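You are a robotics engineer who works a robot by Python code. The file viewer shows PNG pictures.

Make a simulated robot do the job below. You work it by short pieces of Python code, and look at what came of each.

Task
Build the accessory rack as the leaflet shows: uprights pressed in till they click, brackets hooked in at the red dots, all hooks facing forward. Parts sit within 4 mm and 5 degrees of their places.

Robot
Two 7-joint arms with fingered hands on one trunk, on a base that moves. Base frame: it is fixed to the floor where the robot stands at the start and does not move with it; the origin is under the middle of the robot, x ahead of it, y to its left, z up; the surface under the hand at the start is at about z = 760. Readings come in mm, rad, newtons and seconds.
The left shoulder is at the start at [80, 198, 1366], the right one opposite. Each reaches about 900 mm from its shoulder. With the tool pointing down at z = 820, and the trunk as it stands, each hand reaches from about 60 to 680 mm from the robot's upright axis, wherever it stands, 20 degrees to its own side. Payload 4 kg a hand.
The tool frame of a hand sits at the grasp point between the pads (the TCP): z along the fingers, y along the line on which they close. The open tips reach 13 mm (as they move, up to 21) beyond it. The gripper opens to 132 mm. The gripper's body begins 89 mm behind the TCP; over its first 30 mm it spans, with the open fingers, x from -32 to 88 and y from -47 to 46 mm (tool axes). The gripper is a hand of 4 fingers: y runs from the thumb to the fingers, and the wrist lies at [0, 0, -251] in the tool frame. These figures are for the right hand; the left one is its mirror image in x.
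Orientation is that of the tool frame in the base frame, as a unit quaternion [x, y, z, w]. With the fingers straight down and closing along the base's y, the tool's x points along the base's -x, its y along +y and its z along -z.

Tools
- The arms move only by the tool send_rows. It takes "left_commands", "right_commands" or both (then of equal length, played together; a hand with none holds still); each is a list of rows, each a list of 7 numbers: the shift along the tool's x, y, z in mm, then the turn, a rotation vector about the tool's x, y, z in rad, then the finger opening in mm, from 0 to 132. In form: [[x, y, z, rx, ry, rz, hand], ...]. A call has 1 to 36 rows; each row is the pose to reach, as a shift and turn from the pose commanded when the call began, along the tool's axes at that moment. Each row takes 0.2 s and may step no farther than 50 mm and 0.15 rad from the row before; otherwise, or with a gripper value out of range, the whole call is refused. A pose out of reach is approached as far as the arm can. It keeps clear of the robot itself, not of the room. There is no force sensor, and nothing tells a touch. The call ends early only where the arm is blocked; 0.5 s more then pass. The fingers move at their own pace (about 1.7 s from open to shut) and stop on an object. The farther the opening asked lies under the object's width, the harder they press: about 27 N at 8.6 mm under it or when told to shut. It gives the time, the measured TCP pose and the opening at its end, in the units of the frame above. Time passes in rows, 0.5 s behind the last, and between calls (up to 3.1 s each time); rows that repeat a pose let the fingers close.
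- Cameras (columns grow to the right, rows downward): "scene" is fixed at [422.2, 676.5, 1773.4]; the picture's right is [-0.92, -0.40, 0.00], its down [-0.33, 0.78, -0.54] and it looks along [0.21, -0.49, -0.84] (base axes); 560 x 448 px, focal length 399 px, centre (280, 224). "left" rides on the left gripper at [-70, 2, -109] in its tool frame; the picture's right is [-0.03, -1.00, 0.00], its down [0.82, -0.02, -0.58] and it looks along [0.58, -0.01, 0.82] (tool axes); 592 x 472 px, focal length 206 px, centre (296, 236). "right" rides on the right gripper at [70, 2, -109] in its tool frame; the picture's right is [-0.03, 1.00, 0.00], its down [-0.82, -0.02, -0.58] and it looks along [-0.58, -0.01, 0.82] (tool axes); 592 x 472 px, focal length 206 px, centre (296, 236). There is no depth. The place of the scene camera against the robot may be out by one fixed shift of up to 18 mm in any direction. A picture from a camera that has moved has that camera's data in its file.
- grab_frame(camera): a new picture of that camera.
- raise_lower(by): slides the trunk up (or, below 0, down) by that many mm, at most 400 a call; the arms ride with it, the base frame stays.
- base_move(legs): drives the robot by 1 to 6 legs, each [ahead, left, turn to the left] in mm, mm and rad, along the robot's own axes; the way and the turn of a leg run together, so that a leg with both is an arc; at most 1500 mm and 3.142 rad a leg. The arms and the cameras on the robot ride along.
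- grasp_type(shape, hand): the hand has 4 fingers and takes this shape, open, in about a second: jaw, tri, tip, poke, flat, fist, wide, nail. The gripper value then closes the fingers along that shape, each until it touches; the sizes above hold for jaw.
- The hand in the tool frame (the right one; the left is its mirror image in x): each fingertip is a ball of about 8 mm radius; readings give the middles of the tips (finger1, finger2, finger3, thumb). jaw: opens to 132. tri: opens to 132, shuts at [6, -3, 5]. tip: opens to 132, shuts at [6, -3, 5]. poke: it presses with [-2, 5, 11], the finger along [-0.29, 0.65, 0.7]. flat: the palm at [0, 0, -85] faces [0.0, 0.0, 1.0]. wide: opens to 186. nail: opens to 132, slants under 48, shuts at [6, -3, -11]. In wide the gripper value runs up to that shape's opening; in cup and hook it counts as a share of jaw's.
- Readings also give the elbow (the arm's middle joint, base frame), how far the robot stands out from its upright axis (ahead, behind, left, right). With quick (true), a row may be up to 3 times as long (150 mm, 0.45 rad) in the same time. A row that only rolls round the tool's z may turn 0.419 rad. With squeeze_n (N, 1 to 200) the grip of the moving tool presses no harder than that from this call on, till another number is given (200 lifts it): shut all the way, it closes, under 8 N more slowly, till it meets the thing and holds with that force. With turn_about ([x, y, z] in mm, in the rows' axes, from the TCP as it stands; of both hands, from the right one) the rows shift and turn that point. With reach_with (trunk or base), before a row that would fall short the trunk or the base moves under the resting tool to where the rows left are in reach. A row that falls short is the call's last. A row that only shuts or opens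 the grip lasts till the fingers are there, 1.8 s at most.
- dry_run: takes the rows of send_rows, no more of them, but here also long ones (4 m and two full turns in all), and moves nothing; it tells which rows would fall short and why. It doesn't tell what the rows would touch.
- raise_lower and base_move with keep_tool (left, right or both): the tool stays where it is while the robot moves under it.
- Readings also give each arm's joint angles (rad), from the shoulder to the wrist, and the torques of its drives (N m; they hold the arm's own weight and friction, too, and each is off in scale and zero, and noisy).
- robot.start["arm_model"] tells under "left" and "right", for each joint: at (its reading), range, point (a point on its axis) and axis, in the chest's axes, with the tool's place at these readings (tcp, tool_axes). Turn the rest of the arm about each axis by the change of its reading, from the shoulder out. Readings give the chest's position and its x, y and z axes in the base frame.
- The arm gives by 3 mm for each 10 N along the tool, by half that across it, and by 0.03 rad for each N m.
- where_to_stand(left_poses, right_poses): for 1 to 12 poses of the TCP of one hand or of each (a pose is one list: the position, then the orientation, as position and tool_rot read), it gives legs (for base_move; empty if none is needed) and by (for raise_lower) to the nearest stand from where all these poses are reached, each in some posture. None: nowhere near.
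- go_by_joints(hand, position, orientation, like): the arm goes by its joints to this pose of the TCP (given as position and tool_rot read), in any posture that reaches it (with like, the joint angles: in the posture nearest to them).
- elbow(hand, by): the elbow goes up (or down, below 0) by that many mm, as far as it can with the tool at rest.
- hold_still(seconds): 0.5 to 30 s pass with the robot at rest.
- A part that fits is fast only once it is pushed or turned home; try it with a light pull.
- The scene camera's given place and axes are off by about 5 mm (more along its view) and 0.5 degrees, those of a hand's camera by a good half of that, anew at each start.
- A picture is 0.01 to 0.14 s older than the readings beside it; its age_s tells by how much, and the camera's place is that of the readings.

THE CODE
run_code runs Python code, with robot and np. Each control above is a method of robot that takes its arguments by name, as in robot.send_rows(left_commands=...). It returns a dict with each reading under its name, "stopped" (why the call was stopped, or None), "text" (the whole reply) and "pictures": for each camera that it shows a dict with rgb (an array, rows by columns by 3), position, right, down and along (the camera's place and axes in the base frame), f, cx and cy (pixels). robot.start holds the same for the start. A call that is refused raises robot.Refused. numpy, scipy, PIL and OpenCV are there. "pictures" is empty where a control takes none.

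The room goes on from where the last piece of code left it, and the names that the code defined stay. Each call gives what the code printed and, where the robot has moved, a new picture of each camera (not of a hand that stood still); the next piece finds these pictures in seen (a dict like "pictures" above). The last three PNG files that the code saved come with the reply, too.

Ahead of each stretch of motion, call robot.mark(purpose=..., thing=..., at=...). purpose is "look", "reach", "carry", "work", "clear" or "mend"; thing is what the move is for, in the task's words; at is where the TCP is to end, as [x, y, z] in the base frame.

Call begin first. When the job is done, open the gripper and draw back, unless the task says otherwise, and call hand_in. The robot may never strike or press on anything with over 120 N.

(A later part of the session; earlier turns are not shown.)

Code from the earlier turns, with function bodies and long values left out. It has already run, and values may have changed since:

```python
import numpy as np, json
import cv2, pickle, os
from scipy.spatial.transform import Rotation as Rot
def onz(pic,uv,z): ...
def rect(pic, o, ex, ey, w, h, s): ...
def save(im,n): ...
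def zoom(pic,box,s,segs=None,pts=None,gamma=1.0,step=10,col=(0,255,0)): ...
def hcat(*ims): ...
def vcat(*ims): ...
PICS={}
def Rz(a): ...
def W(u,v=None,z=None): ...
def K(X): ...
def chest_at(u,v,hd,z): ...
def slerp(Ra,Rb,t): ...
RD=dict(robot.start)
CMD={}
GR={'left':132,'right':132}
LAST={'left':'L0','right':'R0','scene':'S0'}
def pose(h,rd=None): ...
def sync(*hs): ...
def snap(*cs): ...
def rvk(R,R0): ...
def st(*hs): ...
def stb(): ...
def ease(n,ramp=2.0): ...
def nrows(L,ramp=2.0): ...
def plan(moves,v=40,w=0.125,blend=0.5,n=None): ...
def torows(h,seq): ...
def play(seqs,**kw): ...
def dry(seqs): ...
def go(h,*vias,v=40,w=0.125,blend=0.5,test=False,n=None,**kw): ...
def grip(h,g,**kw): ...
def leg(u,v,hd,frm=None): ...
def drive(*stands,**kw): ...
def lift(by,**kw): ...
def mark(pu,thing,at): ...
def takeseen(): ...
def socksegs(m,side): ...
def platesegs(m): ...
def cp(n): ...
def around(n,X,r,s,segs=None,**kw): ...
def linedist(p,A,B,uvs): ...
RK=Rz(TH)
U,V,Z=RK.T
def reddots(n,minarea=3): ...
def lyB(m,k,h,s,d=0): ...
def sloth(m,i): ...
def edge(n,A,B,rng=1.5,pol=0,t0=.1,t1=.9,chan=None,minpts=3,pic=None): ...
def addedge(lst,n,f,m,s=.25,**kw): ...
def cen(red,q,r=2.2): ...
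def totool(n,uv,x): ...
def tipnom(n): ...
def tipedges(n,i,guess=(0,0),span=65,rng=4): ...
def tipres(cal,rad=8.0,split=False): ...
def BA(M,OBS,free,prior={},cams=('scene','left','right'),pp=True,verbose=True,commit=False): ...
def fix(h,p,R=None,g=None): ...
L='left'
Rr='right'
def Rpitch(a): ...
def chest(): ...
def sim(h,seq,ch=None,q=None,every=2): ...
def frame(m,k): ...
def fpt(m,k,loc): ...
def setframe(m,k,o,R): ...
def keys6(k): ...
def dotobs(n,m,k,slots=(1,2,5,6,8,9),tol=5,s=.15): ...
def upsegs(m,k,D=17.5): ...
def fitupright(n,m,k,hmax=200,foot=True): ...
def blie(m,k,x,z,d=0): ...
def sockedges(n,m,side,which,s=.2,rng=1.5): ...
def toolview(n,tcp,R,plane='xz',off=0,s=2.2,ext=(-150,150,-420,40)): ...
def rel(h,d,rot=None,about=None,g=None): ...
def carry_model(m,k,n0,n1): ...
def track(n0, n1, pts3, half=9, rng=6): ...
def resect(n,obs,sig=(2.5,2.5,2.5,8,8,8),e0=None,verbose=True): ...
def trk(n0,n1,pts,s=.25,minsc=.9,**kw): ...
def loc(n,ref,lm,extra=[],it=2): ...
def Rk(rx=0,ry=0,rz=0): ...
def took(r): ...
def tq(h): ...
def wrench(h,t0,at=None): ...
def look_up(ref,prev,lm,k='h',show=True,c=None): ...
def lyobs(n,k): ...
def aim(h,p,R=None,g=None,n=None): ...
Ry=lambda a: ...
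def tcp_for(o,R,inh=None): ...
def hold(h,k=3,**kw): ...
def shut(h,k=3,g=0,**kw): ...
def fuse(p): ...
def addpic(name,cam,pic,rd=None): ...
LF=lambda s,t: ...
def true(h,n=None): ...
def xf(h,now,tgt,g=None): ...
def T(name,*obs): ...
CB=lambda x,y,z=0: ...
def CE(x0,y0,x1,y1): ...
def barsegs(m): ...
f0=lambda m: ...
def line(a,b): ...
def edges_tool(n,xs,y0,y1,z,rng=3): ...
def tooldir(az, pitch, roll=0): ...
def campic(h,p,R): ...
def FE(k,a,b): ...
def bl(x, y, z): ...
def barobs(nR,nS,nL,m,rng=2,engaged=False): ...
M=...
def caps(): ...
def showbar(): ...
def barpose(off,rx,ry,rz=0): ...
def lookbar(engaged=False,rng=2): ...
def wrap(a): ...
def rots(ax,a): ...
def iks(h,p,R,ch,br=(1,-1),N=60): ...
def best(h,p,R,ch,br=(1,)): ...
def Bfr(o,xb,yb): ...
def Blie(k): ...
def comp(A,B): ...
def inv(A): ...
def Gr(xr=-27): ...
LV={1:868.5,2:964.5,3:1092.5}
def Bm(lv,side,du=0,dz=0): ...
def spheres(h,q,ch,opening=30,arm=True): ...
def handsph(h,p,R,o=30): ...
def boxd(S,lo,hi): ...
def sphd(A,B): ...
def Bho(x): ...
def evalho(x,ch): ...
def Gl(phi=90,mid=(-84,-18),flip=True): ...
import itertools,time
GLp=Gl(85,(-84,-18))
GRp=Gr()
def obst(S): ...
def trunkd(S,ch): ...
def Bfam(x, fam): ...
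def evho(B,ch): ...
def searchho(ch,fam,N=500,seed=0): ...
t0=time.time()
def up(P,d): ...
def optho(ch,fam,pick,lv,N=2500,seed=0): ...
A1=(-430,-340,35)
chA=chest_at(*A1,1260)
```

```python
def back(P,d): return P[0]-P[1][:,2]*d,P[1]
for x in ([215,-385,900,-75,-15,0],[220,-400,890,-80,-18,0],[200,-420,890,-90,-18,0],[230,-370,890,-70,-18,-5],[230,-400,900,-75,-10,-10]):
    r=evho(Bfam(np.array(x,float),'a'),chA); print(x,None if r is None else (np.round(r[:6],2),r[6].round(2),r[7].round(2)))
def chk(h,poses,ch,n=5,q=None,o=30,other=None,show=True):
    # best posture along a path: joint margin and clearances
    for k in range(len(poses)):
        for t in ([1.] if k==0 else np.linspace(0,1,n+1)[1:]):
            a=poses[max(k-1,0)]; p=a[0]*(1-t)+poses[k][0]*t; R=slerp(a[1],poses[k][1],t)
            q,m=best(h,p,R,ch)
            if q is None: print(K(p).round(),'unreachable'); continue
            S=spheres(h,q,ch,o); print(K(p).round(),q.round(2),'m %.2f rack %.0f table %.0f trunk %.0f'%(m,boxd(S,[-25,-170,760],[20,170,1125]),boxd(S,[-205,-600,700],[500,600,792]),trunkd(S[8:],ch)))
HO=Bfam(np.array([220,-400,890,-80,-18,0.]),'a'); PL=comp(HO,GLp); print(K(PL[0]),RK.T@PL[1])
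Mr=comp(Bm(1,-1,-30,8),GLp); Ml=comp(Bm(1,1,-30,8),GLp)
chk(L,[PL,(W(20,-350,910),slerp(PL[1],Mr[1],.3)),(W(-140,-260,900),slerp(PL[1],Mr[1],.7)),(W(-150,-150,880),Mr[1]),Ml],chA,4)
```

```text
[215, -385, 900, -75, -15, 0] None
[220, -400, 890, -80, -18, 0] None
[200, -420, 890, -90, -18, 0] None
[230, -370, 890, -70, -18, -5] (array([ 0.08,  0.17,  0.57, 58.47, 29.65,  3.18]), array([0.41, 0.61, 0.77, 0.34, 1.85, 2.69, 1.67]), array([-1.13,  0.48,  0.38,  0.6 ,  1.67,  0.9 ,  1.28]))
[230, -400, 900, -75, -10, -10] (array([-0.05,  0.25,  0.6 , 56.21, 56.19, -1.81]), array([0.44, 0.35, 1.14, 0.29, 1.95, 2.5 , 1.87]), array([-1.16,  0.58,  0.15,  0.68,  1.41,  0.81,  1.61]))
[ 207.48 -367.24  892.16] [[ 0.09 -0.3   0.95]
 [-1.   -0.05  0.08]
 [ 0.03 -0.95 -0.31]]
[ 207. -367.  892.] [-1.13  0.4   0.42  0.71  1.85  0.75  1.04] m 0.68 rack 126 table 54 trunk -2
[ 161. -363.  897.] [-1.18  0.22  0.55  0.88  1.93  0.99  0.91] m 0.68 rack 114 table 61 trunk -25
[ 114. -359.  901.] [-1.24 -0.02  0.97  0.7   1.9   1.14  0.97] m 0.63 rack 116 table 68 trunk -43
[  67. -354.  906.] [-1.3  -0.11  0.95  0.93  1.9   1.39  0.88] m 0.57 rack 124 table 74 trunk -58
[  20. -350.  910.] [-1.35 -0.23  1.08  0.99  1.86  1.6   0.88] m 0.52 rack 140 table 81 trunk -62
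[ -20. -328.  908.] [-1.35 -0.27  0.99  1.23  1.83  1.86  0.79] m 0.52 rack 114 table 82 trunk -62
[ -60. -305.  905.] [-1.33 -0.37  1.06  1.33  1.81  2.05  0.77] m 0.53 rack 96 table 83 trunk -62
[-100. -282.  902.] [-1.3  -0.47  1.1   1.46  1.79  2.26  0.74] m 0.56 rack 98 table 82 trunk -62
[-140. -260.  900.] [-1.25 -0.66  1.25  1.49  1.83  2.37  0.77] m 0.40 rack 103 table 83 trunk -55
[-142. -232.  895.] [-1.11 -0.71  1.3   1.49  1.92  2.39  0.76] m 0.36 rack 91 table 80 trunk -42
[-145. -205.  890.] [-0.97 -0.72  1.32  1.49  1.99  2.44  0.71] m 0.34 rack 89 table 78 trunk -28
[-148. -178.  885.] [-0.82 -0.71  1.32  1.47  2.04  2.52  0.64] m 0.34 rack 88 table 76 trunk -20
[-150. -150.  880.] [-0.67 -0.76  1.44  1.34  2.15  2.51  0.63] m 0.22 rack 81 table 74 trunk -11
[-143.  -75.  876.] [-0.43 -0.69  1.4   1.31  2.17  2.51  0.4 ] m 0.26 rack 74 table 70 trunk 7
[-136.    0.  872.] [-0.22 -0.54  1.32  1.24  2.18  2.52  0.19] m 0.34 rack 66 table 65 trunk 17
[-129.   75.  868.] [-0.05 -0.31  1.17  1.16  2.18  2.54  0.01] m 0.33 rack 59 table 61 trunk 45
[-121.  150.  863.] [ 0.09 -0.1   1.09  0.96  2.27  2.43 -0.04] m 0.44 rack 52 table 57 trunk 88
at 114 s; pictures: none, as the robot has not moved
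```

```python
def tocur(P,ch):
    return comp(chest(),comp(inv(ch),P[:2]))
def dryl(moves,ch=None):
    # long rows; moves: {hand:[(p,R,g)]} equal length
    s={h:[(*(tocur(P,ch) if ch else P[:2]),P[2]) for P in v] for h,v in moves.items()}
    r=robot.dry_run(**{h+'_commands':torows(h,v) for h,v in s.items()}); print(r['text']); return r
HO=Bfam(np.array([230,-370,890,-70,-18,-5.]),'a'); PL=comp(HO,GLp); PR=comp(HO,GRp); PK=comp(Blie('b5'),GRp)
r=dryl({L:[(*back(PL,90),26)]*3+[(*PL,26),(*PL,3),(*back(PL,60),3),(W(20,-330,910),slerp(PL[1],Mr[1],.3),3),(W(-130,-240,890),slerp(PL[1],Mr[1],.7),3),(W(-130,-150,870),Mr[1],3),(*Ml,3)],
        Rr:[(*up(PK,100),66),(*PK,66),(*PR,50),(*PR,50),(*PR,50),(*back(PR,60),66)]+[(*up(PK,100),66)]*4},chA)
print({k:v for k,v in r.items() if k not in('text','pictures')})
```

```text
left hand would fall short: row 1, 7 (row 1: the arm would meet the other arm; short by 75.0 mm and 0.279 rad; another posture of the arm reaches the last pose; with reach_with the robot looks for a place from which the rows are in reach)
right hand would fall short: row 1, 7 (row 1: the arm would meet the other arm; short by 55.0 mm and 0.175 rad; another posture of the arm reaches the last pose; with reach_with the robot looks for a place from which the rows are in reach)
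left fingertips at the last pose, as now bent (base frame): [[482.0, 294.0, 1025.0], [502.0, 264.0, 1028.0], [548.0, 296.0, 1028.0], [527.0, 327.0, 1025.0]]
right fingertips at the last pose, as now bent (base frame): [[326.0, -290.0, 1044.0], [355.0, -311.0, 1044.0], [268.0, -431.0, 1044.0], [239.0, -410.0, 1044.0]]
{'stopped': None, 'left hand would fall short': 'row 1, 7 (row 1: the arm would meet the other arm; short by 75.0 mm and 0.279 rad; another posture of the arm reaches the last pose; with reach_with the robot looks for a place from which the rows are in reach)', 'right hand would fall short': 'row 1, 7 (row 1: the arm would meet the other arm; short by 55.0 mm and 0.175 rad; another posture of the arm reaches the last pose; with reach_with the robot looks for a place from which the rows are in reach)', 'left fingertips at the last pose, as now bent (base frame)': [[482.0, 294.0, 1025.0], [502.0, 264.0, 1028.0], [548.0, 296.0, 1028.0], [527.0, 327.0, 1025.0]], 'right fingertips at the last pose, as now bent (base frame)': [[326.0, -290.0, 1044.0], [355.0, -311.0, 1044.0], [268.0, -431.0, 1044.0], [239.0, -410.0, 1044.0]]}
at 114 s; pictures: scene
```

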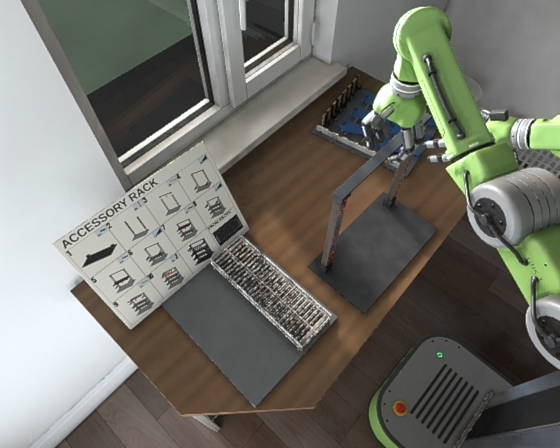

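```python
def mid(A,B,t): return A[0]*(1-t)+B[0]*t,slerp(A[1],B[1],t)
def rackd(S,lv=1):
    d=min(boxd(S,[-12,-168,760],[20,168,1125]),boxd(S,[-205,-600,700],[500,600,790])+10,boxd(S,[340,-520,700],[430,-240,835]))
    return d
def evplan(y,fam,lv,picks,show=False):
    ch=chest_at(*y[:4]); B=Bfam(y[4:10],fam); PR,PL=comp(B,GRp),comp(B,GLp); sc=[]
    def ps(h,P,o):
        q,m=best(h,*P,ch)
        if q is None or m<0.02: raise ValueError
        S=spheres(h,q,ch,o); sc.append(('m'+h,m/.3)); sc.append(('obst'+h,rackd(S)/35 if P[0][2]>830 else 9)); sc.append(('trunk'+h,(trunkd(S[8:],ch)+45)/35)); sc.append(('sing',(abs(q[5])-.15)/.3)); return q,S
    try:
        qr,SR=ps(Rr,PR,51); ql,SL=ps(L,PL,20)
        sc.append(('aa',min(sphd(SR[:18],SL),sphd(SL[:18],SR))/50))
        SP=[ps(Rr,comp(Blie(b),GRp),66) for b in picks]; qu,SU=ps(Rr,up(comp(Blie(picks[0]),GRp),90),66)
        Mr,Ml=comp(Bm(lv,-1,-25,8),GLp),comp(Bm(lv,1,-25,8),GLp); via=(W(y[10:13]),slerp(PL[1],Mr[1],y[13]))
        q0=ql; dq=0
        for P in (back(PL,60),mid(back(PL,60),via,.5),via,mid(via,Mr,.5),Mr,Ml):
            q,S=ps(L,P,10); sc.append(('aa2',min(sphd(SU[:18],S),sphd(S[:18],SU))/40)); sc.append(('jump',3-2*np.abs(q-q0).max()/1.2)); dq+=np.abs(q-q0).max(); q0=q
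            Bq=comp(P,inv(GLp)); hk=np.array([[*(Bq[0]+Bq[1]@[5,0,z]),10] for z in(-10,-50)])
            if P is not Mr and P is not Ml: sc.append(('hook',rackd(hk)/25))
            if show: print(K(P[0]).round(),q.round(2))
        q,m=best(L,*comp(Bm(lv,-1),GLp),ch); sc.append(('mm',m/.3))
        sc.append(('jumpR',3-2*np.abs(qr-qu).max()/2.2))
    except ValueError: return -9,0,sc
    return min(s for _,s in sc),dq+np.abs(qr-qu).max(),sc
def optplan(fam,lv,picks,y0,T=40,seed=0):
    rng=np.random.default_rng(seed); lo=np.array([-560,-450,-10,1180,-150,-560,860,-170 if fam=='a' else 40,-35,-25,-220,-420,LV[lv],0]); hi=np.array([-410,-100,45,1425,280,-220,1150,-50 if fam=='a' else 120,35,25,0,-200,1150,1])
    sg=np.array([15,25,4,15,25,25,15,6,5,5,20,20,15,.1]); y=np.array(y0,float); f=lambda y:(lambda r:min(r[0],1.1)-.03*r[1])(evplan(y,fam,lv,picks)); fy=f(y); t0=time.time()
    while time.time()-t0<T:
        z=np.clip(y+rng.normal(size=14)*sg*rng.uniform(.1,1.2 if fy>-5 else 3)*(rng.random(14)<.5),lo,hi); fz=f(z)
        if fz>fy: y,fy=z,fz
    r=evplan(y,fam,lv,picks,True); print(fam,y.round(1),'%.2f %.1f'%r[:2],[(a,round(float(b),2)) for a,b in sorted(r[2],key=lambda s:s[1])[:6]]); return y
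ya=optplan('a',1,('b5','b6'),[-430,-300,20,1260,230,-400,920,-80,-10,0,-100,-290,920,.6],45)
yb=optplan('b',1,('b5','b6'),[-430,-300,20,1260,80,-400,980,75,-12,5,-100,-280,920,.6],45)
```

```text
[ 200. -309.  901.] [-0.74 -0.05  0.54  0.97  1.32  0.46  1.73]
[  81. -258.  912.] [-0.85 -0.28  0.4   1.72  1.98  1.08  0.95]
[ -39. -208.  924.] [-0.86 -0.54  0.57  2.06  1.97  1.73  0.75]
[ -78. -179.  894.] [-0.62 -0.6   0.83  1.91  2.04  2.2   0.61]
[-116. -150.  863.] [-0.3  -0.7   1.17  1.54  2.16  2.51  0.51]
[-116.  150.  863.] [ 0.46 -0.16  1.17  0.89  2.35  2.33 -0.11]
a [-428.  -385.3   21.7 1275.2  271.2 -340.1  901.7  -83.2   -2.9   -6.   -38.8 -207.7  923.6    0.5] 0.75 4.9 [('trunkleft', 0.75), ('obstright', 0.75), ('obstleft', 0.77), ('mright', 0.78), ('mright', 0.78), ('hook', 0.79)]
[ 130. -315. 1128.] [-0.73  0.86  0.82  0.34  2.32  2.53  2.29]
[  39. -294. 1038.] [-0.76  0.2   1.28  0.53  2.18  2.6   1.64]
[ -52. -273.  949.] [-0.8  -0.3   1.23  1.08  2.12  2.57  1.07]
[ -84. -212.  906.] [-0.66 -0.47  1.16  1.27  2.23  2.42  0.89]
[-116. -150.  863.] [-0.48 -0.54  0.98  1.46  2.32  2.28  0.65]
[-116.  150.  863.] [ 0.22  0.18  0.44  1.28  2.35  2.33 -0.08]
b [-411.3 -389.4   33.3 1330.4  135.1 -294.2 1053.    85.9   -3.2   15.2  -52.1 -273.2  948.5    0.8] 0.75 3.7 [('obstright', 0.75), ('hook', 0.78), ('mright', 0.78), ('trunkleft', 0.8), ('mleft', 0.87), ('mright', 0.9)]
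at 114 s; pictures: none, as the robot has not moved
```

```python
s=cp('S18')
print('foot',K(onz(s,(218,429),0)),K(onz(s,(200,417),0)))
for uv in[(71,291),(181,415),(314,407),(351,67)]: print(K(onz(s,uv,761)))
r1=cp('R1'); print(K(onz(r1,(807-596,126),761)),K(onz(cp('R0'),(90,28),761)))
save(zoom(s,(160,380,260,448),8,gamma=.7),'a.png')
save(hcat(PICS['L1']['rgb'],PICS['L30']['rgb']),'b.png')
ya=optplan('a',1,('b5','b6'),ya,40,1)
yb=optplan('b',1,('b5','b6'),yb,40,1)
```

```text
foot [ 39.73 647.59   0.  ] [124.38 669.13   0.  ]
[454.05 678.09 761.  ]
[ -1.21 663.63 761.  ]
[-210.52  439.22  761.  ]
[ 504.05 -599.88  761.  ]
[-179.7  -412.16  761.  ] [  50.81 -620.02  761.  ]
[ 201. -310.  941.] [-0.73 -0.18  0.75  1.09  2.03  0.5   1.04]
[  82. -265.  925.] [-0.82 -0.36  0.53  1.73  2.12  1.13  0.82]
[ -37. -220.  909.] [-0.85 -0.59  0.56  2.05  2.05  1.64  0.79]
[ -77. -185.  886.] [-0.61 -0.56  0.69  2.    2.08  2.18  0.6 ]
[-116. -150.  863.] [-0.28 -0.71  1.14  1.59  2.16  2.51  0.48]
[-116.  150.  863.] [ 0.48 -0.16  1.14  0.91  2.35  2.33 -0.13]
a [-419.7 -392.5   21.8 1278.7  271.2 -342.   935.4  -83.2  -10.    -8.9  -36.9 -220.   908.9    0.4] 0.75 4.8 [('obstright', 0.75), ('trunkleft', 0.76), ('trunkleft', 0.81), ('obstleft', 0.83), ('trunkleft', 0.87), ('mright', 0.9)]
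[ 123. -315. 1126.] [-0.74  0.83  0.87  0.32  2.3   2.55  2.27]
[  35. -297. 1037.] [-0.77  0.2   1.3   0.52  2.17  2.61  1.62]
[ -52. -279.  949.] [-0.81 -0.29  1.24  1.07  2.12  2.57  1.07]
[ -84. -215.  906.] [-0.67 -0.48  1.18  1.26  2.23  2.42  0.89]
[-116. -150.  863.] [-0.48 -0.55  1.    1.45  2.32  2.28  0.65]
[-116.  150.  863.] [ 0.22  0.17  0.47  1.26  2.35  2.33 -0.08]
b [-411.3 -389.4   33.3 1328.2  128.5 -294.2 1051.9   85.    -2.9   14.6  -52.1 -279.3  948.5    0.8] 0.75 3.7 [('obstright', 0.75), ('trunkleft', 0.77), ('mleft', 0.85), ('mright', 0.9), ('mright', 0.9), ('hook', 0.93)]
at 114 s; pictures: a.png, b.png
```

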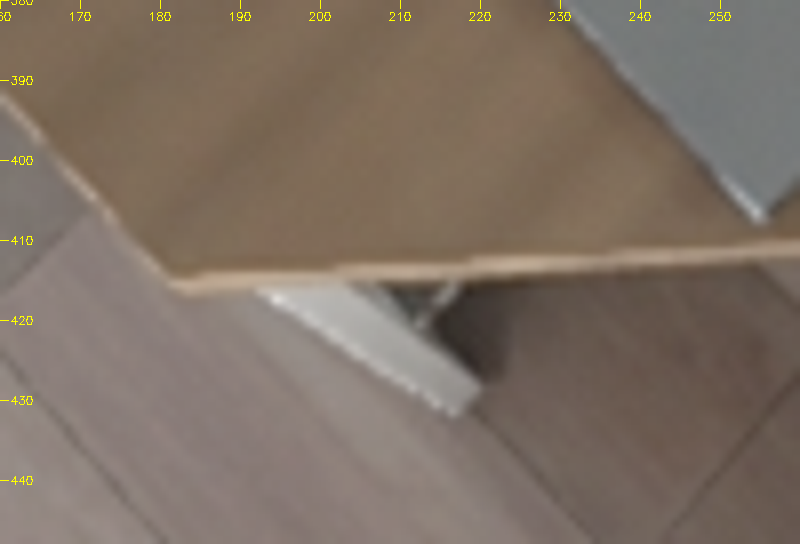

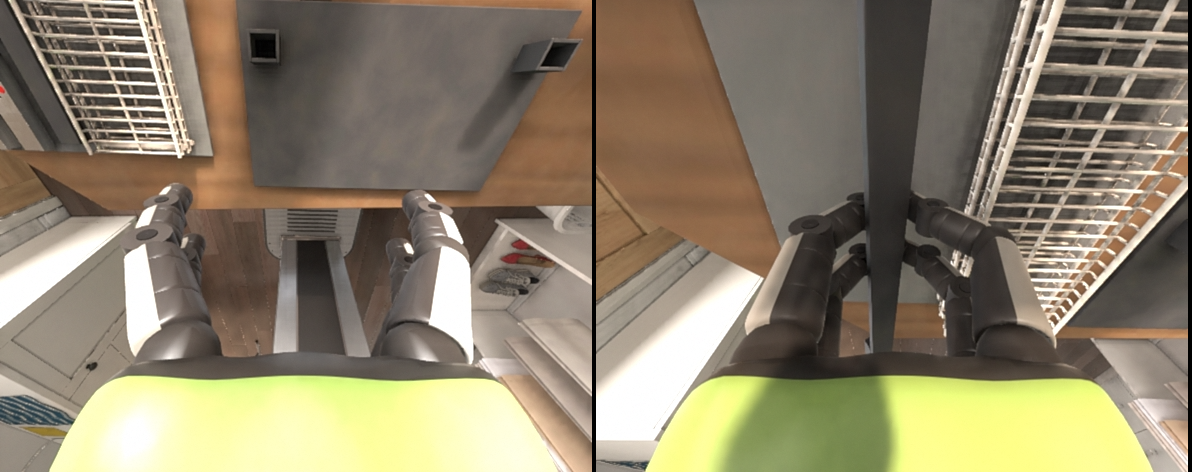

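```python
A1=(-420,-385,31); CZ1=1315; chA=chest_at(*A1,CZ1)
xho=np.array([115,-315,1010,85,-3,10.])
print(evplan(np.r_[A1,CZ1,xho,-60,-275,940,.75],'b',1,('b5','b6'),True)[:2], sorted(evplan(np.r_[A1,CZ1,xho,-60,-275,940,.75],'b',1,('b5','b6'))[2],key=lambda s:s[1])[:8])
HO=Bfam(xho,'b'); PL=comp(HO,GLp); PR=comp(HO,GRp); PK=comp(Blie('b5'),GRp); via=(W(-60,-275,940),slerp(PL[1],Mr[1],.75))
print(K(PL[0]),K(PR[0]),RK.T@PL[1][:,2],RK.T@PR[1][:,2])
WL=(PL[0]+RK@[-30,30,60],PL[1])
r=dryl({L:[(*WL,26)]*4+[(*PL,26),(*PL,3),(*PL,3),(*back(PL,10),3),(*via,3),(*Mr,3),(*Ml,3),(*comp(Bm(1,1),GLp),3)],
        Rr:[(*up(PK,100),66),(*PK,66),(*up(PK,80),50),(*PR,50),(*PR,50),(*PR,50),(*back(PR,50),66)]+[(*up(PK,100),66)]*5},chA)
```

```text
[ 109. -342. 1083.] [-0.8   0.75  0.85  0.42  2.2   2.55  2.32]
[  24. -309. 1011.] [-0.79  0.13  1.3   0.58  2.14  2.58  1.72]
[ -60. -275.  940.] [-0.79 -0.35  1.31  1.06  2.11  2.55  1.16]
[ -88. -213.  902.] [-0.64 -0.53  1.27  1.22  2.22  2.41  0.94]
[-116. -150.  863.] [-0.46 -0.62  1.13  1.38  2.32  2.28  0.67]
[-116.  150.  863.] [ 0.26  0.07  0.68  1.14  2.35  2.32 -0.07]
(np.float64(0.30176104919982977), np.float64(3.7765132466639453)) [('aa2', np.float64(0.30176104919982977)), ('aa2', np.float64(0.3504557286454393)), ('hook', np.float64(0.7201790891287783)), ('trunkleft', np.float64(0.725029614978317)), ('obstright', np.float64(0.7501925452310492)), ('mright', np.float64(0.7831412203289009)), ('mright', np.float64(0.903017524908895)), ('mleft', np.float64(0.9428026088760477))]
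[ 111.63 -347.53 1022.84] [ 112.3  -292.99 1000.46] [ 0.04 -0.09 -0.99] [ 1.   -0.08  0.05]
left hand would fall short: row 5 (row 5: the arm would meet the other arm; short by 73.0 mm and 0.0 rad; another posture of the arm reaches the last pose; with reach_with the robot looks for a place from which the rows are in reach)
right hand would fall short: row 4, 5, 8 (row 4: the arm would meet the other arm; short by 221.0 mm and 1.85 rad; another posture of the arm reaches the last pose; with reach_with the robot looks for a place from which the rows are in reach)
left fingertips at the last pose, as now bent (base frame): [[526.0, 344.0, 962.0], [549.0, 316.0, 965.0], [592.0, 352.0, 965.0], [569.0, 380.0, 962.0]]
right fingertips at the last pose, as now bent (base frame): [[392.0, -225.0, 989.0], [423.0, -244.0, 989.0], [345.0, -370.0, 989.0], [315.0, -351.0, 989.0]]
at 114 s; pictures: scene
```

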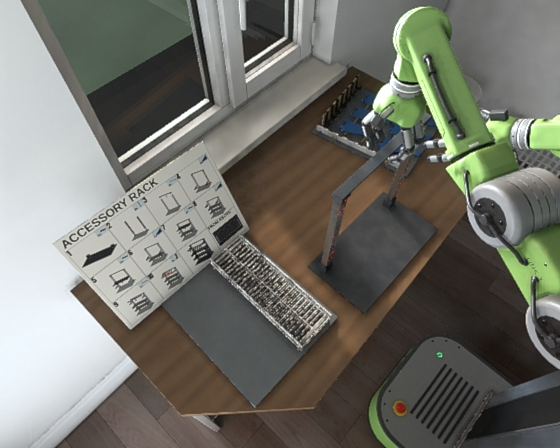

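```python
A1=(-425,-390,21); CZ1=1275; chA=chest_at(*A1,CZ1)
xho=np.array([265,-345,920,-80,-10,-6.])
y=np.r_[A1,CZ1,xho,-45,-235,915,.42]; e=evplan(y,'a',1,('b5','b6'),True); print(e[:2],[(a,round(float(b),2)) for a,b in sorted(e[2],key=lambda s:s[1])[:8]])
HO=Bfam(xho,'a'); PL=comp(HO,GLp); PR=comp(HO,GRp); via=(W(-45,-235,915),slerp(PL[1],Mr[1],.42))
print(K(PL[0]),K(PR[0]),RK.T@PL[1][:,2],RK.T@PR[1][:,2])
WL=(W(130,-280,930),PL[1])
r=dryl({L:[(*WL,26)]*4+[(*PL,26),(*PL,3),(*PL,3),(*back(PL,60),3),(*via,3),(*Mr,3),(*Ml,3),(*comp(Bm(1,1),GLp),3)],
        Rr:[(*up(PK,100),66),(*PK,66),(*up(PK,80),50),(*PR,50),(*PR,50),(*PR,50),(*back(PR,25),66)]+[(*up(PK,130),66)]*5},chA)
```

```text
[ 193. -317.  927.] [-0.77 -0.11  0.62  1.14  1.88  0.63  1.08]
[  74. -276.  921.] [-0.88 -0.32  0.52  1.7   1.98  1.23  0.83]
[ -45. -235.  915.] [-0.95 -0.63  0.69  1.96  1.91  1.74  0.8 ]
[ -81. -192.  889.] [-0.66 -0.59  0.78  1.95  2.01  2.22  0.6 ]
[-116. -150.  863.] [-0.27 -0.72  1.17  1.56  2.16  2.51  0.49]
[-116.  150.  863.] [ 0.49 -0.17  1.17  0.89  2.35  2.33 -0.12]
(np.float64(0.5903607646004944), np.float64(4.5753127071521)) [('trunkleft', 0.59), ('trunkleft', 0.61), ('trunkleft', 0.72), ('obstright', 0.75), ('mright', 0.78), ('mright', 0.78), ('trunkleft', 0.96), ('obstleft', 1.14)]
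[ 251.96 -312.46  917.63] [ 275.17 -365.96  926.36] [ 0.98  0.08 -0.16] [-0.15 -0.13 -0.98]
every row is in reach
left fingertips at the last pose, as now bent (base frame): [[511.0, 446.0, 1002.0], [538.0, 423.0, 1005.0], [575.0, 465.0, 1005.0], [547.0, 489.0, 1001.0]]
right fingertips at the last pose, as now bent (base frame): [[479.0, -138.0, 1060.0], [512.0, -151.0, 1060.0], [457.0, -289.0, 1059.0], [424.0, -275.0, 1059.0]]
at 114 s; pictures: scene
```

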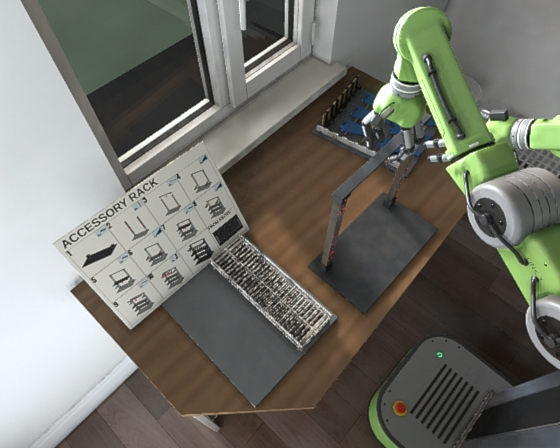

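```python
def seqcheck(h,seq,ch=None,every=2,extra=None,q=None):
    ch=ch or chest(); q=np.array(RD[h+'_joint angles']) if q is None else q; out=[]
    for i,(p,R,g) in enumerate(seq):
        qb,m=best(h,p,R,ch)
        if qb is None: print(i+1,K(p).round(),'no ik'); continue
        S=spheres(h,qb,ch,g)
        if extra is not None: S=np.vstack([S,np.c_[p+extra[:,:3]@R.T,extra[:,3]]])
        d=min(boxd(S,[-10,-166,760],[14,-133,1122]),boxd(S,[-10,133,760],[14,166,1122]),boxd(S,[-10,-166,1116],[14,166,1122]))
        if i%every==0 or i==len(seq)-1: print(i+1,K(p).round(),qb.round(2),'m %.2f frame %.0f low %.0f'%(m,d,(S[:,2]-S[:,3]).min()))
PK6=comp(Blie('b6'),GRp)
chD=chest_at(*A1,chest()[0][2])
tR=tocur(up(PK6,110),chA); tL=tocur((W(175,-305,1075),PL[1]),chA)
print(K(tR[0]),K(tL[0]),RK.T@tL[1][:,2])
p0,R0=CMD[L]; q0,Q0=CMD[Rr]
mv={L:[(p0+Z*35,slerp(R0,tL[1],.12),40),(*tL,26)],Rr:[(W(-95,-215,1100),slerp(Q0,tR[1],.1),132),(W(-50,-300,1075),slerp(Q0,tR[1],.45),66),(*tR,66)]}
s=plan(mv); dry(s); seqcheck(L,s[L],every=1); seqcheck(Rr,s[Rr],every=1)
```

```text
[  94.7  -323.43 1044.04] [  34.19 -106.19 1227.8 ] [ 0.94 -0.28 -0.16]
14 rows: every row is in reach
left fingertips at the last pose, as now bent (base frame): [[452.0, -50.0, 1198.0], [431.0, -79.0, 1202.0], [442.0, -79.0, 1257.0], [464.0, -49.0, 1253.0]]
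right fingertips at the last pose, as now bent (base frame): [[434.0, -209.0, 1039.0], [467.0, -222.0, 1039.0], [415.0, -361.0, 1039.0], [382.0, -348.0, 1039.0]]
1 [  -0.    6. 1153.] [-0.43  0.37  1.29  0.3   2.16  2.51 -0.57] m 0.26 frame 22 low 1140
2 [   0.    5. 1171.] [-0.44  0.28  1.29  0.51  2.08  2.57 -0.62] m 0.29 frame 36 low 1155
3 [   2.   -2. 1182.] [-0.47  0.17  1.35  0.61  2.14  2.46 -0.54] m 0.30 frame 42 low 1164
4 [   6.  -13. 1187.] [-0.5   0.15  1.16  0.95  2.09  2.47 -0.55] m 0.39 frame 44 low 1166
5 [   9.  -24. 1191.] [-0.54  0.12  1.07  1.14  2.12  2.37 -0.48] m 0.49 frame 46 low 1157
6 [  12.  -34. 1196.] [-0.57  0.13  0.9   1.35  2.13  2.28 -0.42] m 0.58 frame 49 low 1132
7 [  15.  -45. 1201.] [-0.61  0.2   0.64  1.6   2.14  2.19 -0.37] m 0.67 frame 52 low 1104
8 [  19.  -55. 1205.] [-0.64  0.2   0.54  1.71  2.19  2.02 -0.27] m 0.68 frame 52 low 1088
9 [  22.  -66. 1210.] [-0.67  0.25  0.32  1.87  2.22  1.86 -0.18] m 0.64 frame 53 low 1069
10 [  25.  -77. 1215.] [-0.7   0.16  0.38  1.84  2.26  1.64 -0.05] m 0.60 frame 55 low 1062
11 [  28.  -87. 1219.] [-0.73  0.12  0.36  1.84  2.28  1.43  0.08] m 0.58 frame 56 low 1055
12 [  32.  -98. 1224.] [-0.75 -0.29  1.06  1.31  2.27  1.04  0.38] m 0.59 frame 53 low 1096
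13 [  34. -104. 1227.] [-0.76 -0.23  0.9   1.4   2.24  0.97  0.43] m 0.63 frame 52 low 1081
14 [  34. -106. 1228.] [-0.76 -0.2   0.85  1.43  2.22  0.95  0.45] m 0.64 frame 51 low 1076
1 [ -68. -170. 1104.] [ 0.02 -0.38  0.18  2.4   2.72  1.5   1.12] m 0.14 frame 35 low 1025
2 [ -79. -189. 1102.] [ 0.11 -0.45  0.29  2.37  2.78  1.55  1.02] m 0.08 frame 46 low 1031
3 [ -87. -213. 1099.] [ 0.23 -0.31  0.11  2.47  2.79  1.71  0.87] m 0.07 frame 54 low 1022
4 [ -84. -236. 1094.] [ 0.31 -0.39  0.39  2.27  2.78  1.83  0.76] m 0.08 frame 56 low 1030
5 [ -72. -258. 1087.] [ 0.36 -0.19  0.25  2.26  2.68  2.04  0.63] m 0.18 frame 60 low 1023
6 [ -58. -278. 1081.] [ 0.38 -0.11  0.33  2.11  2.59  2.18  0.53] m 0.27 frame 64 low 1030
7 [ -41. -293. 1075.] [0.38 0.04 0.26 2.02 2.47 2.33 0.43] m 0.39 frame 68 low 1036
8 [ -21. -303. 1069.] [0.37 0.05 0.45 1.76 2.41 2.37 0.4 ] m 0.45 frame 71 low 1049
9 [   2. -308. 1064.] [0.34 0.15 0.49 1.56 2.34 2.41 0.37] m 0.46 frame 75 low 1045
10 [  27. -312. 1059.] [0.32 0.18 0.7  1.2  2.36 2.34 0.43] m 0.51 frame 79 low 1041
11 [  51. -316. 1053.] [0.29 0.31 0.76 0.89 2.37 2.27 0.47] m 0.50 frame 84 low 1038
12 [  75. -320. 1048.] [0.28 0.6  0.44 0.86 2.31 2.31 0.46] m 0.55 frame 95 low 1034
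13 [  90. -323. 1045.] [0.27 0.81 0.19 0.84 2.31 2.3  0.47] m 0.55 frame 105 low 1032
14 [  95. -323. 1044.] [0.27 0.82 0.27 0.69 2.35 2.22 0.52] m 0.51 frame 108 low 1031
at 114 s; pictures: scene
```

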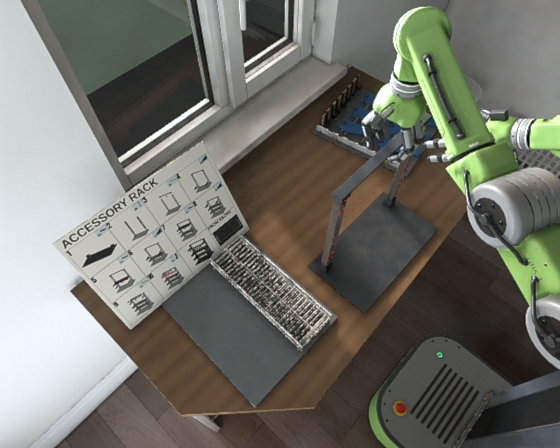

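```python
mark('clear','top bar',tL[0]); play(s,squeeze_n=200); st()
mark('reach','bracket',up(PK6,110)[0]); r=drive(A1); stb(); print(r['stopped'])
snap('scene'); save(PICS[LAST['scene']]['rgb'],'a.png')
for h in(L,Rr):
    S=spheres(h,np.array(RD[h+'_joint angles']),(chest()[0]-Z*(chest()[0][2]-CZ1),chest()[1]),GR[h]); print(h,rackd(S),K(pose(h)[0]))
```

```text
left at [  35.12 -106.08 1228.5 ] -cmd [0.93 0.11 0.7 ] rot-cmd [-0.18  0.09 -0.16] w 26.2 q [-0.76 -0.18  0.79  1.5   2.24  0.97  0.42]
right at [  93.15 -326.22 1043.9 ] -cmd [-1.55 -2.79 -0.14] rot-cmd [0.34 0.06 0.18] w 65.5 q [0.27 0.8  0.29 0.71 2.33 2.27 0.49]
base [-428.1  -386.03] hd 20.8 chest z 1426.8 t 120.6 {'left': 'L42', 'right': 'R11', 'scene': 'S18'}
None
left 48.98526839681364 [ 173.53 -302.02 1228.8 ]
right 48.59781230357892 [ 305.87 -484.84 1045.7 ]
at 121 s; pictures: scene, right, left, a.png
```

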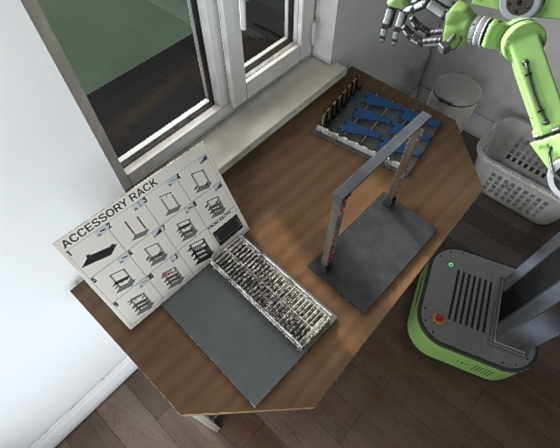

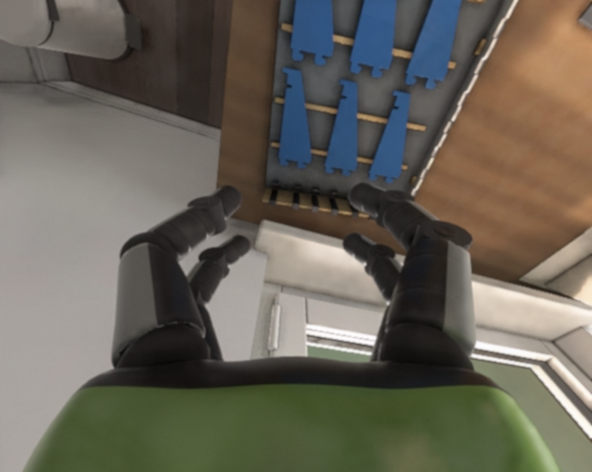

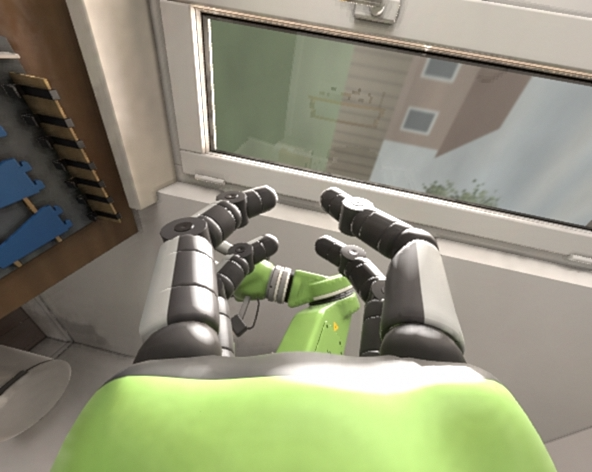

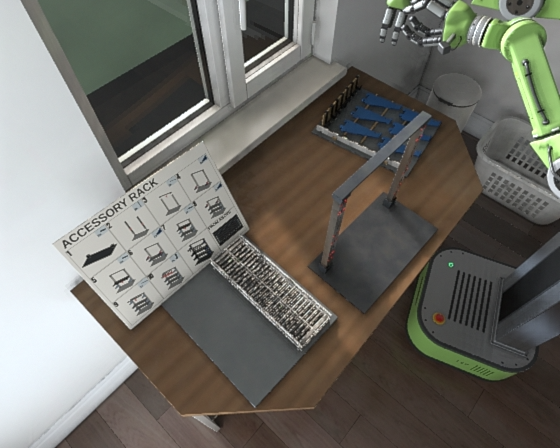

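```python
print(snap('right','left'))
r=lift(CZ1-chest()[0][2]); stb(); st()
print(snap('right','left','scene'))
def bout(m):
    Lb,hb,ht=m['Lb'],m['hb'],m['ht']
    return [(0,0),(-Lb+5,0),(-Lb+5,m['lip']),(-Lb,m['lip']),(-Lb,-ht),(0,-hb),(0,0)]
def bsegs(m,k):
    o=bout(m); return [(blie(m,k,*a),blie(m,k,*b)) for a,b in zip(o[:-1],o[1:])]
sg=sum([bsegs(M,'b%d'%i) for i in range(1,7)],[])
save(zoom(cp(LAST['right']),(200,0,560,290),3,sg),'a.png')
save(zoom(cp(LAST['left']),(0,0,300,360),3,sg),'b.png')
```

```text
['R12', 'L43']
base [-427.98 -386.09] hd 20.8 chest z 1277.8 t 123.0 {'left': 'L43', 'right': 'R12', 'scene': 'S19'}
left at [ 173.91 -303.37 1076.3 ] -cmd [0. 0. 0.] rot-cmd [0. 0. 0.] w 26.2 q [-0.76 -0.17  0.78  1.5   2.23  0.97  0.42]
right at [ 307.22 -485.63  893.3 ] -cmd [0. 0. 0.] rot-cmd [0. 0. 0.] w 65.3 q [0.27 0.8  0.28 0.72 2.33 2.26 0.5 ]
['R13', 'L44', 'S20']
at 123 s; pictures: scene, right, left, a.png, b.png
```

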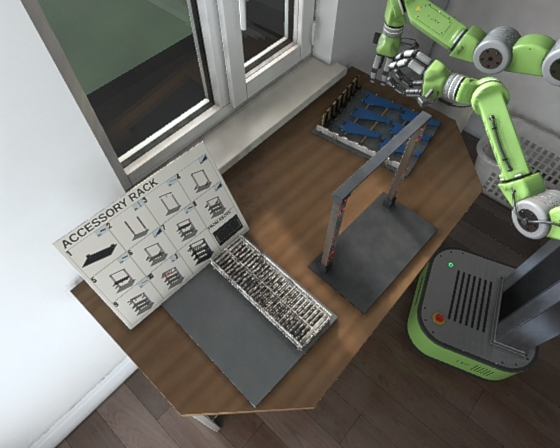

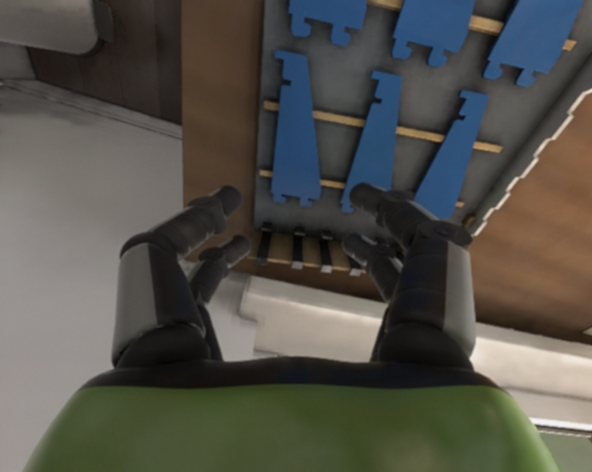

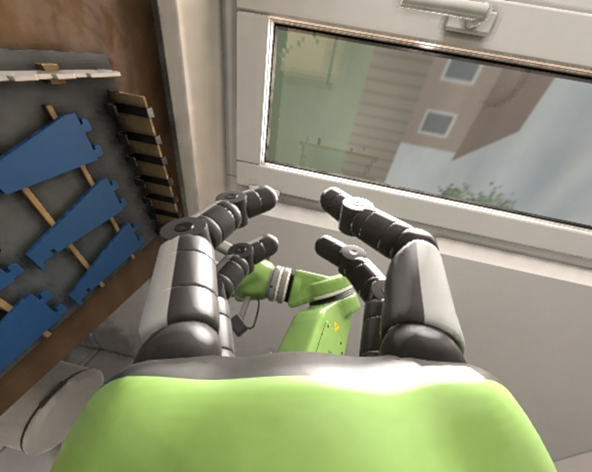

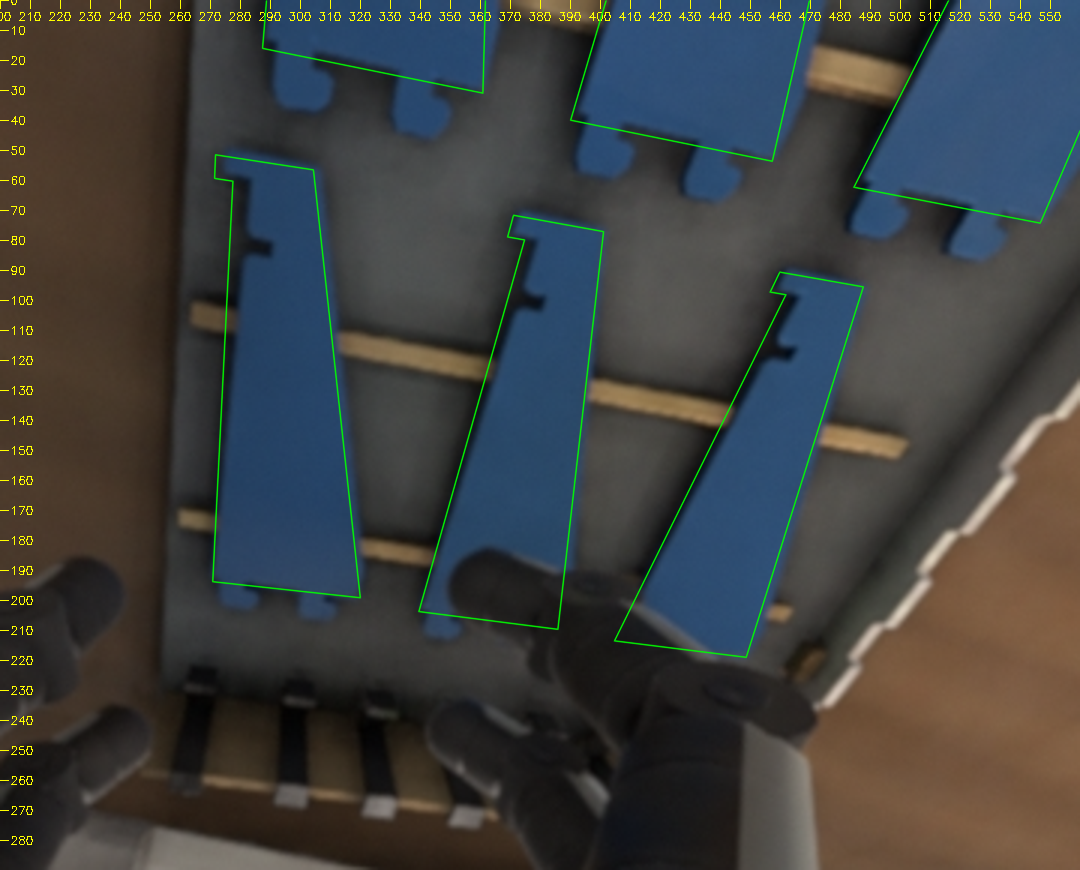

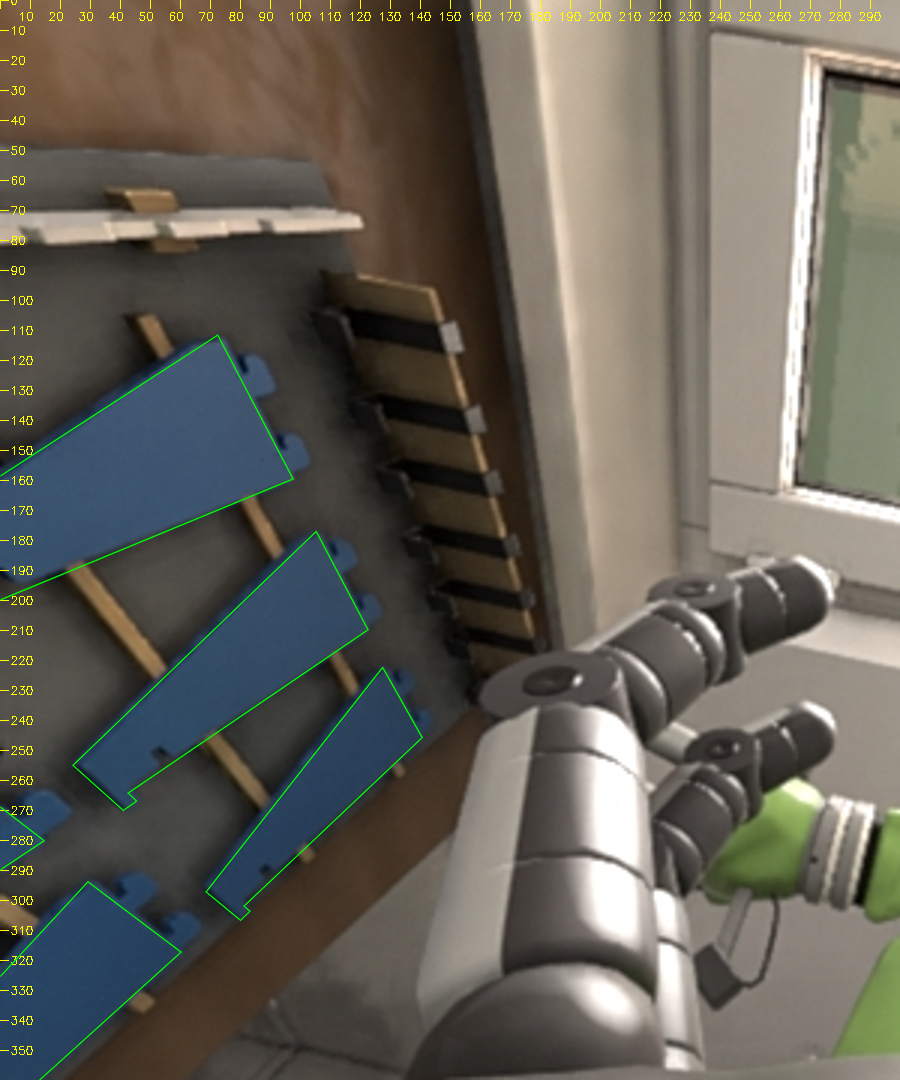

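```python
def brect(n,k,x0,x1,z0,z1,s,m=None,gamma=.8,segs=None):
    m=m or M; o=blie(m,k,x0,z1); ex=blie(m,k,x0+1,z1)-o; ey=blie(m,k,x0,z1-1)-o
    im=rect(cp(n),o,ex,ey,x1-x0,z1-z0,s); im=(255*(im/255.)**gamma).astype(np.uint8).copy()
    for x in range(int(np.ceil(x0/5)*5),int(x1)+1,5):
        c=int((x-x0)*s); cv2.line(im,(c,0),(c,8),(255,255,0),1)
        if x%10==0: cv2.putText(im,str(x),(c-8,20),0,.4,(255,255,0),1)
    for z in range(int(np.ceil(z0/5)*5),int(z1)+1,5):
        r=int((z1-z)*s); cv2.line(im,(0,r),(8,r),(255,255,0),1)
        if z%10==0: cv2.putText(im,str(z),(10,r+4),0,.4,(255,255,0),1)
    if segs is not None:
        f=lambda p:(int(round(((p[0]-x0)*s-.5)*16)),int(round(((z1-p[1])*s-.5)*16)))
        for a,b in zip(segs[:-1],segs[1:]): cv2.line(im,f(a),f(b),(0,255,0),1,cv2.LINE_AA,4)
    return im
save(hcat(*[brect(n,k,-10,18,-68,6,10) for n,k in(('R13','b3'),('R13','b2'),('R13','b1'),('L44','b4'))]),'a.png')
save(vcat(brect('R13','b6',-135,18,-66,12,7),brect('R13','b5',-135,18,-66,12,7)),'b.png')
```

```text
at 123 s; pictures: a.png, b.png
```

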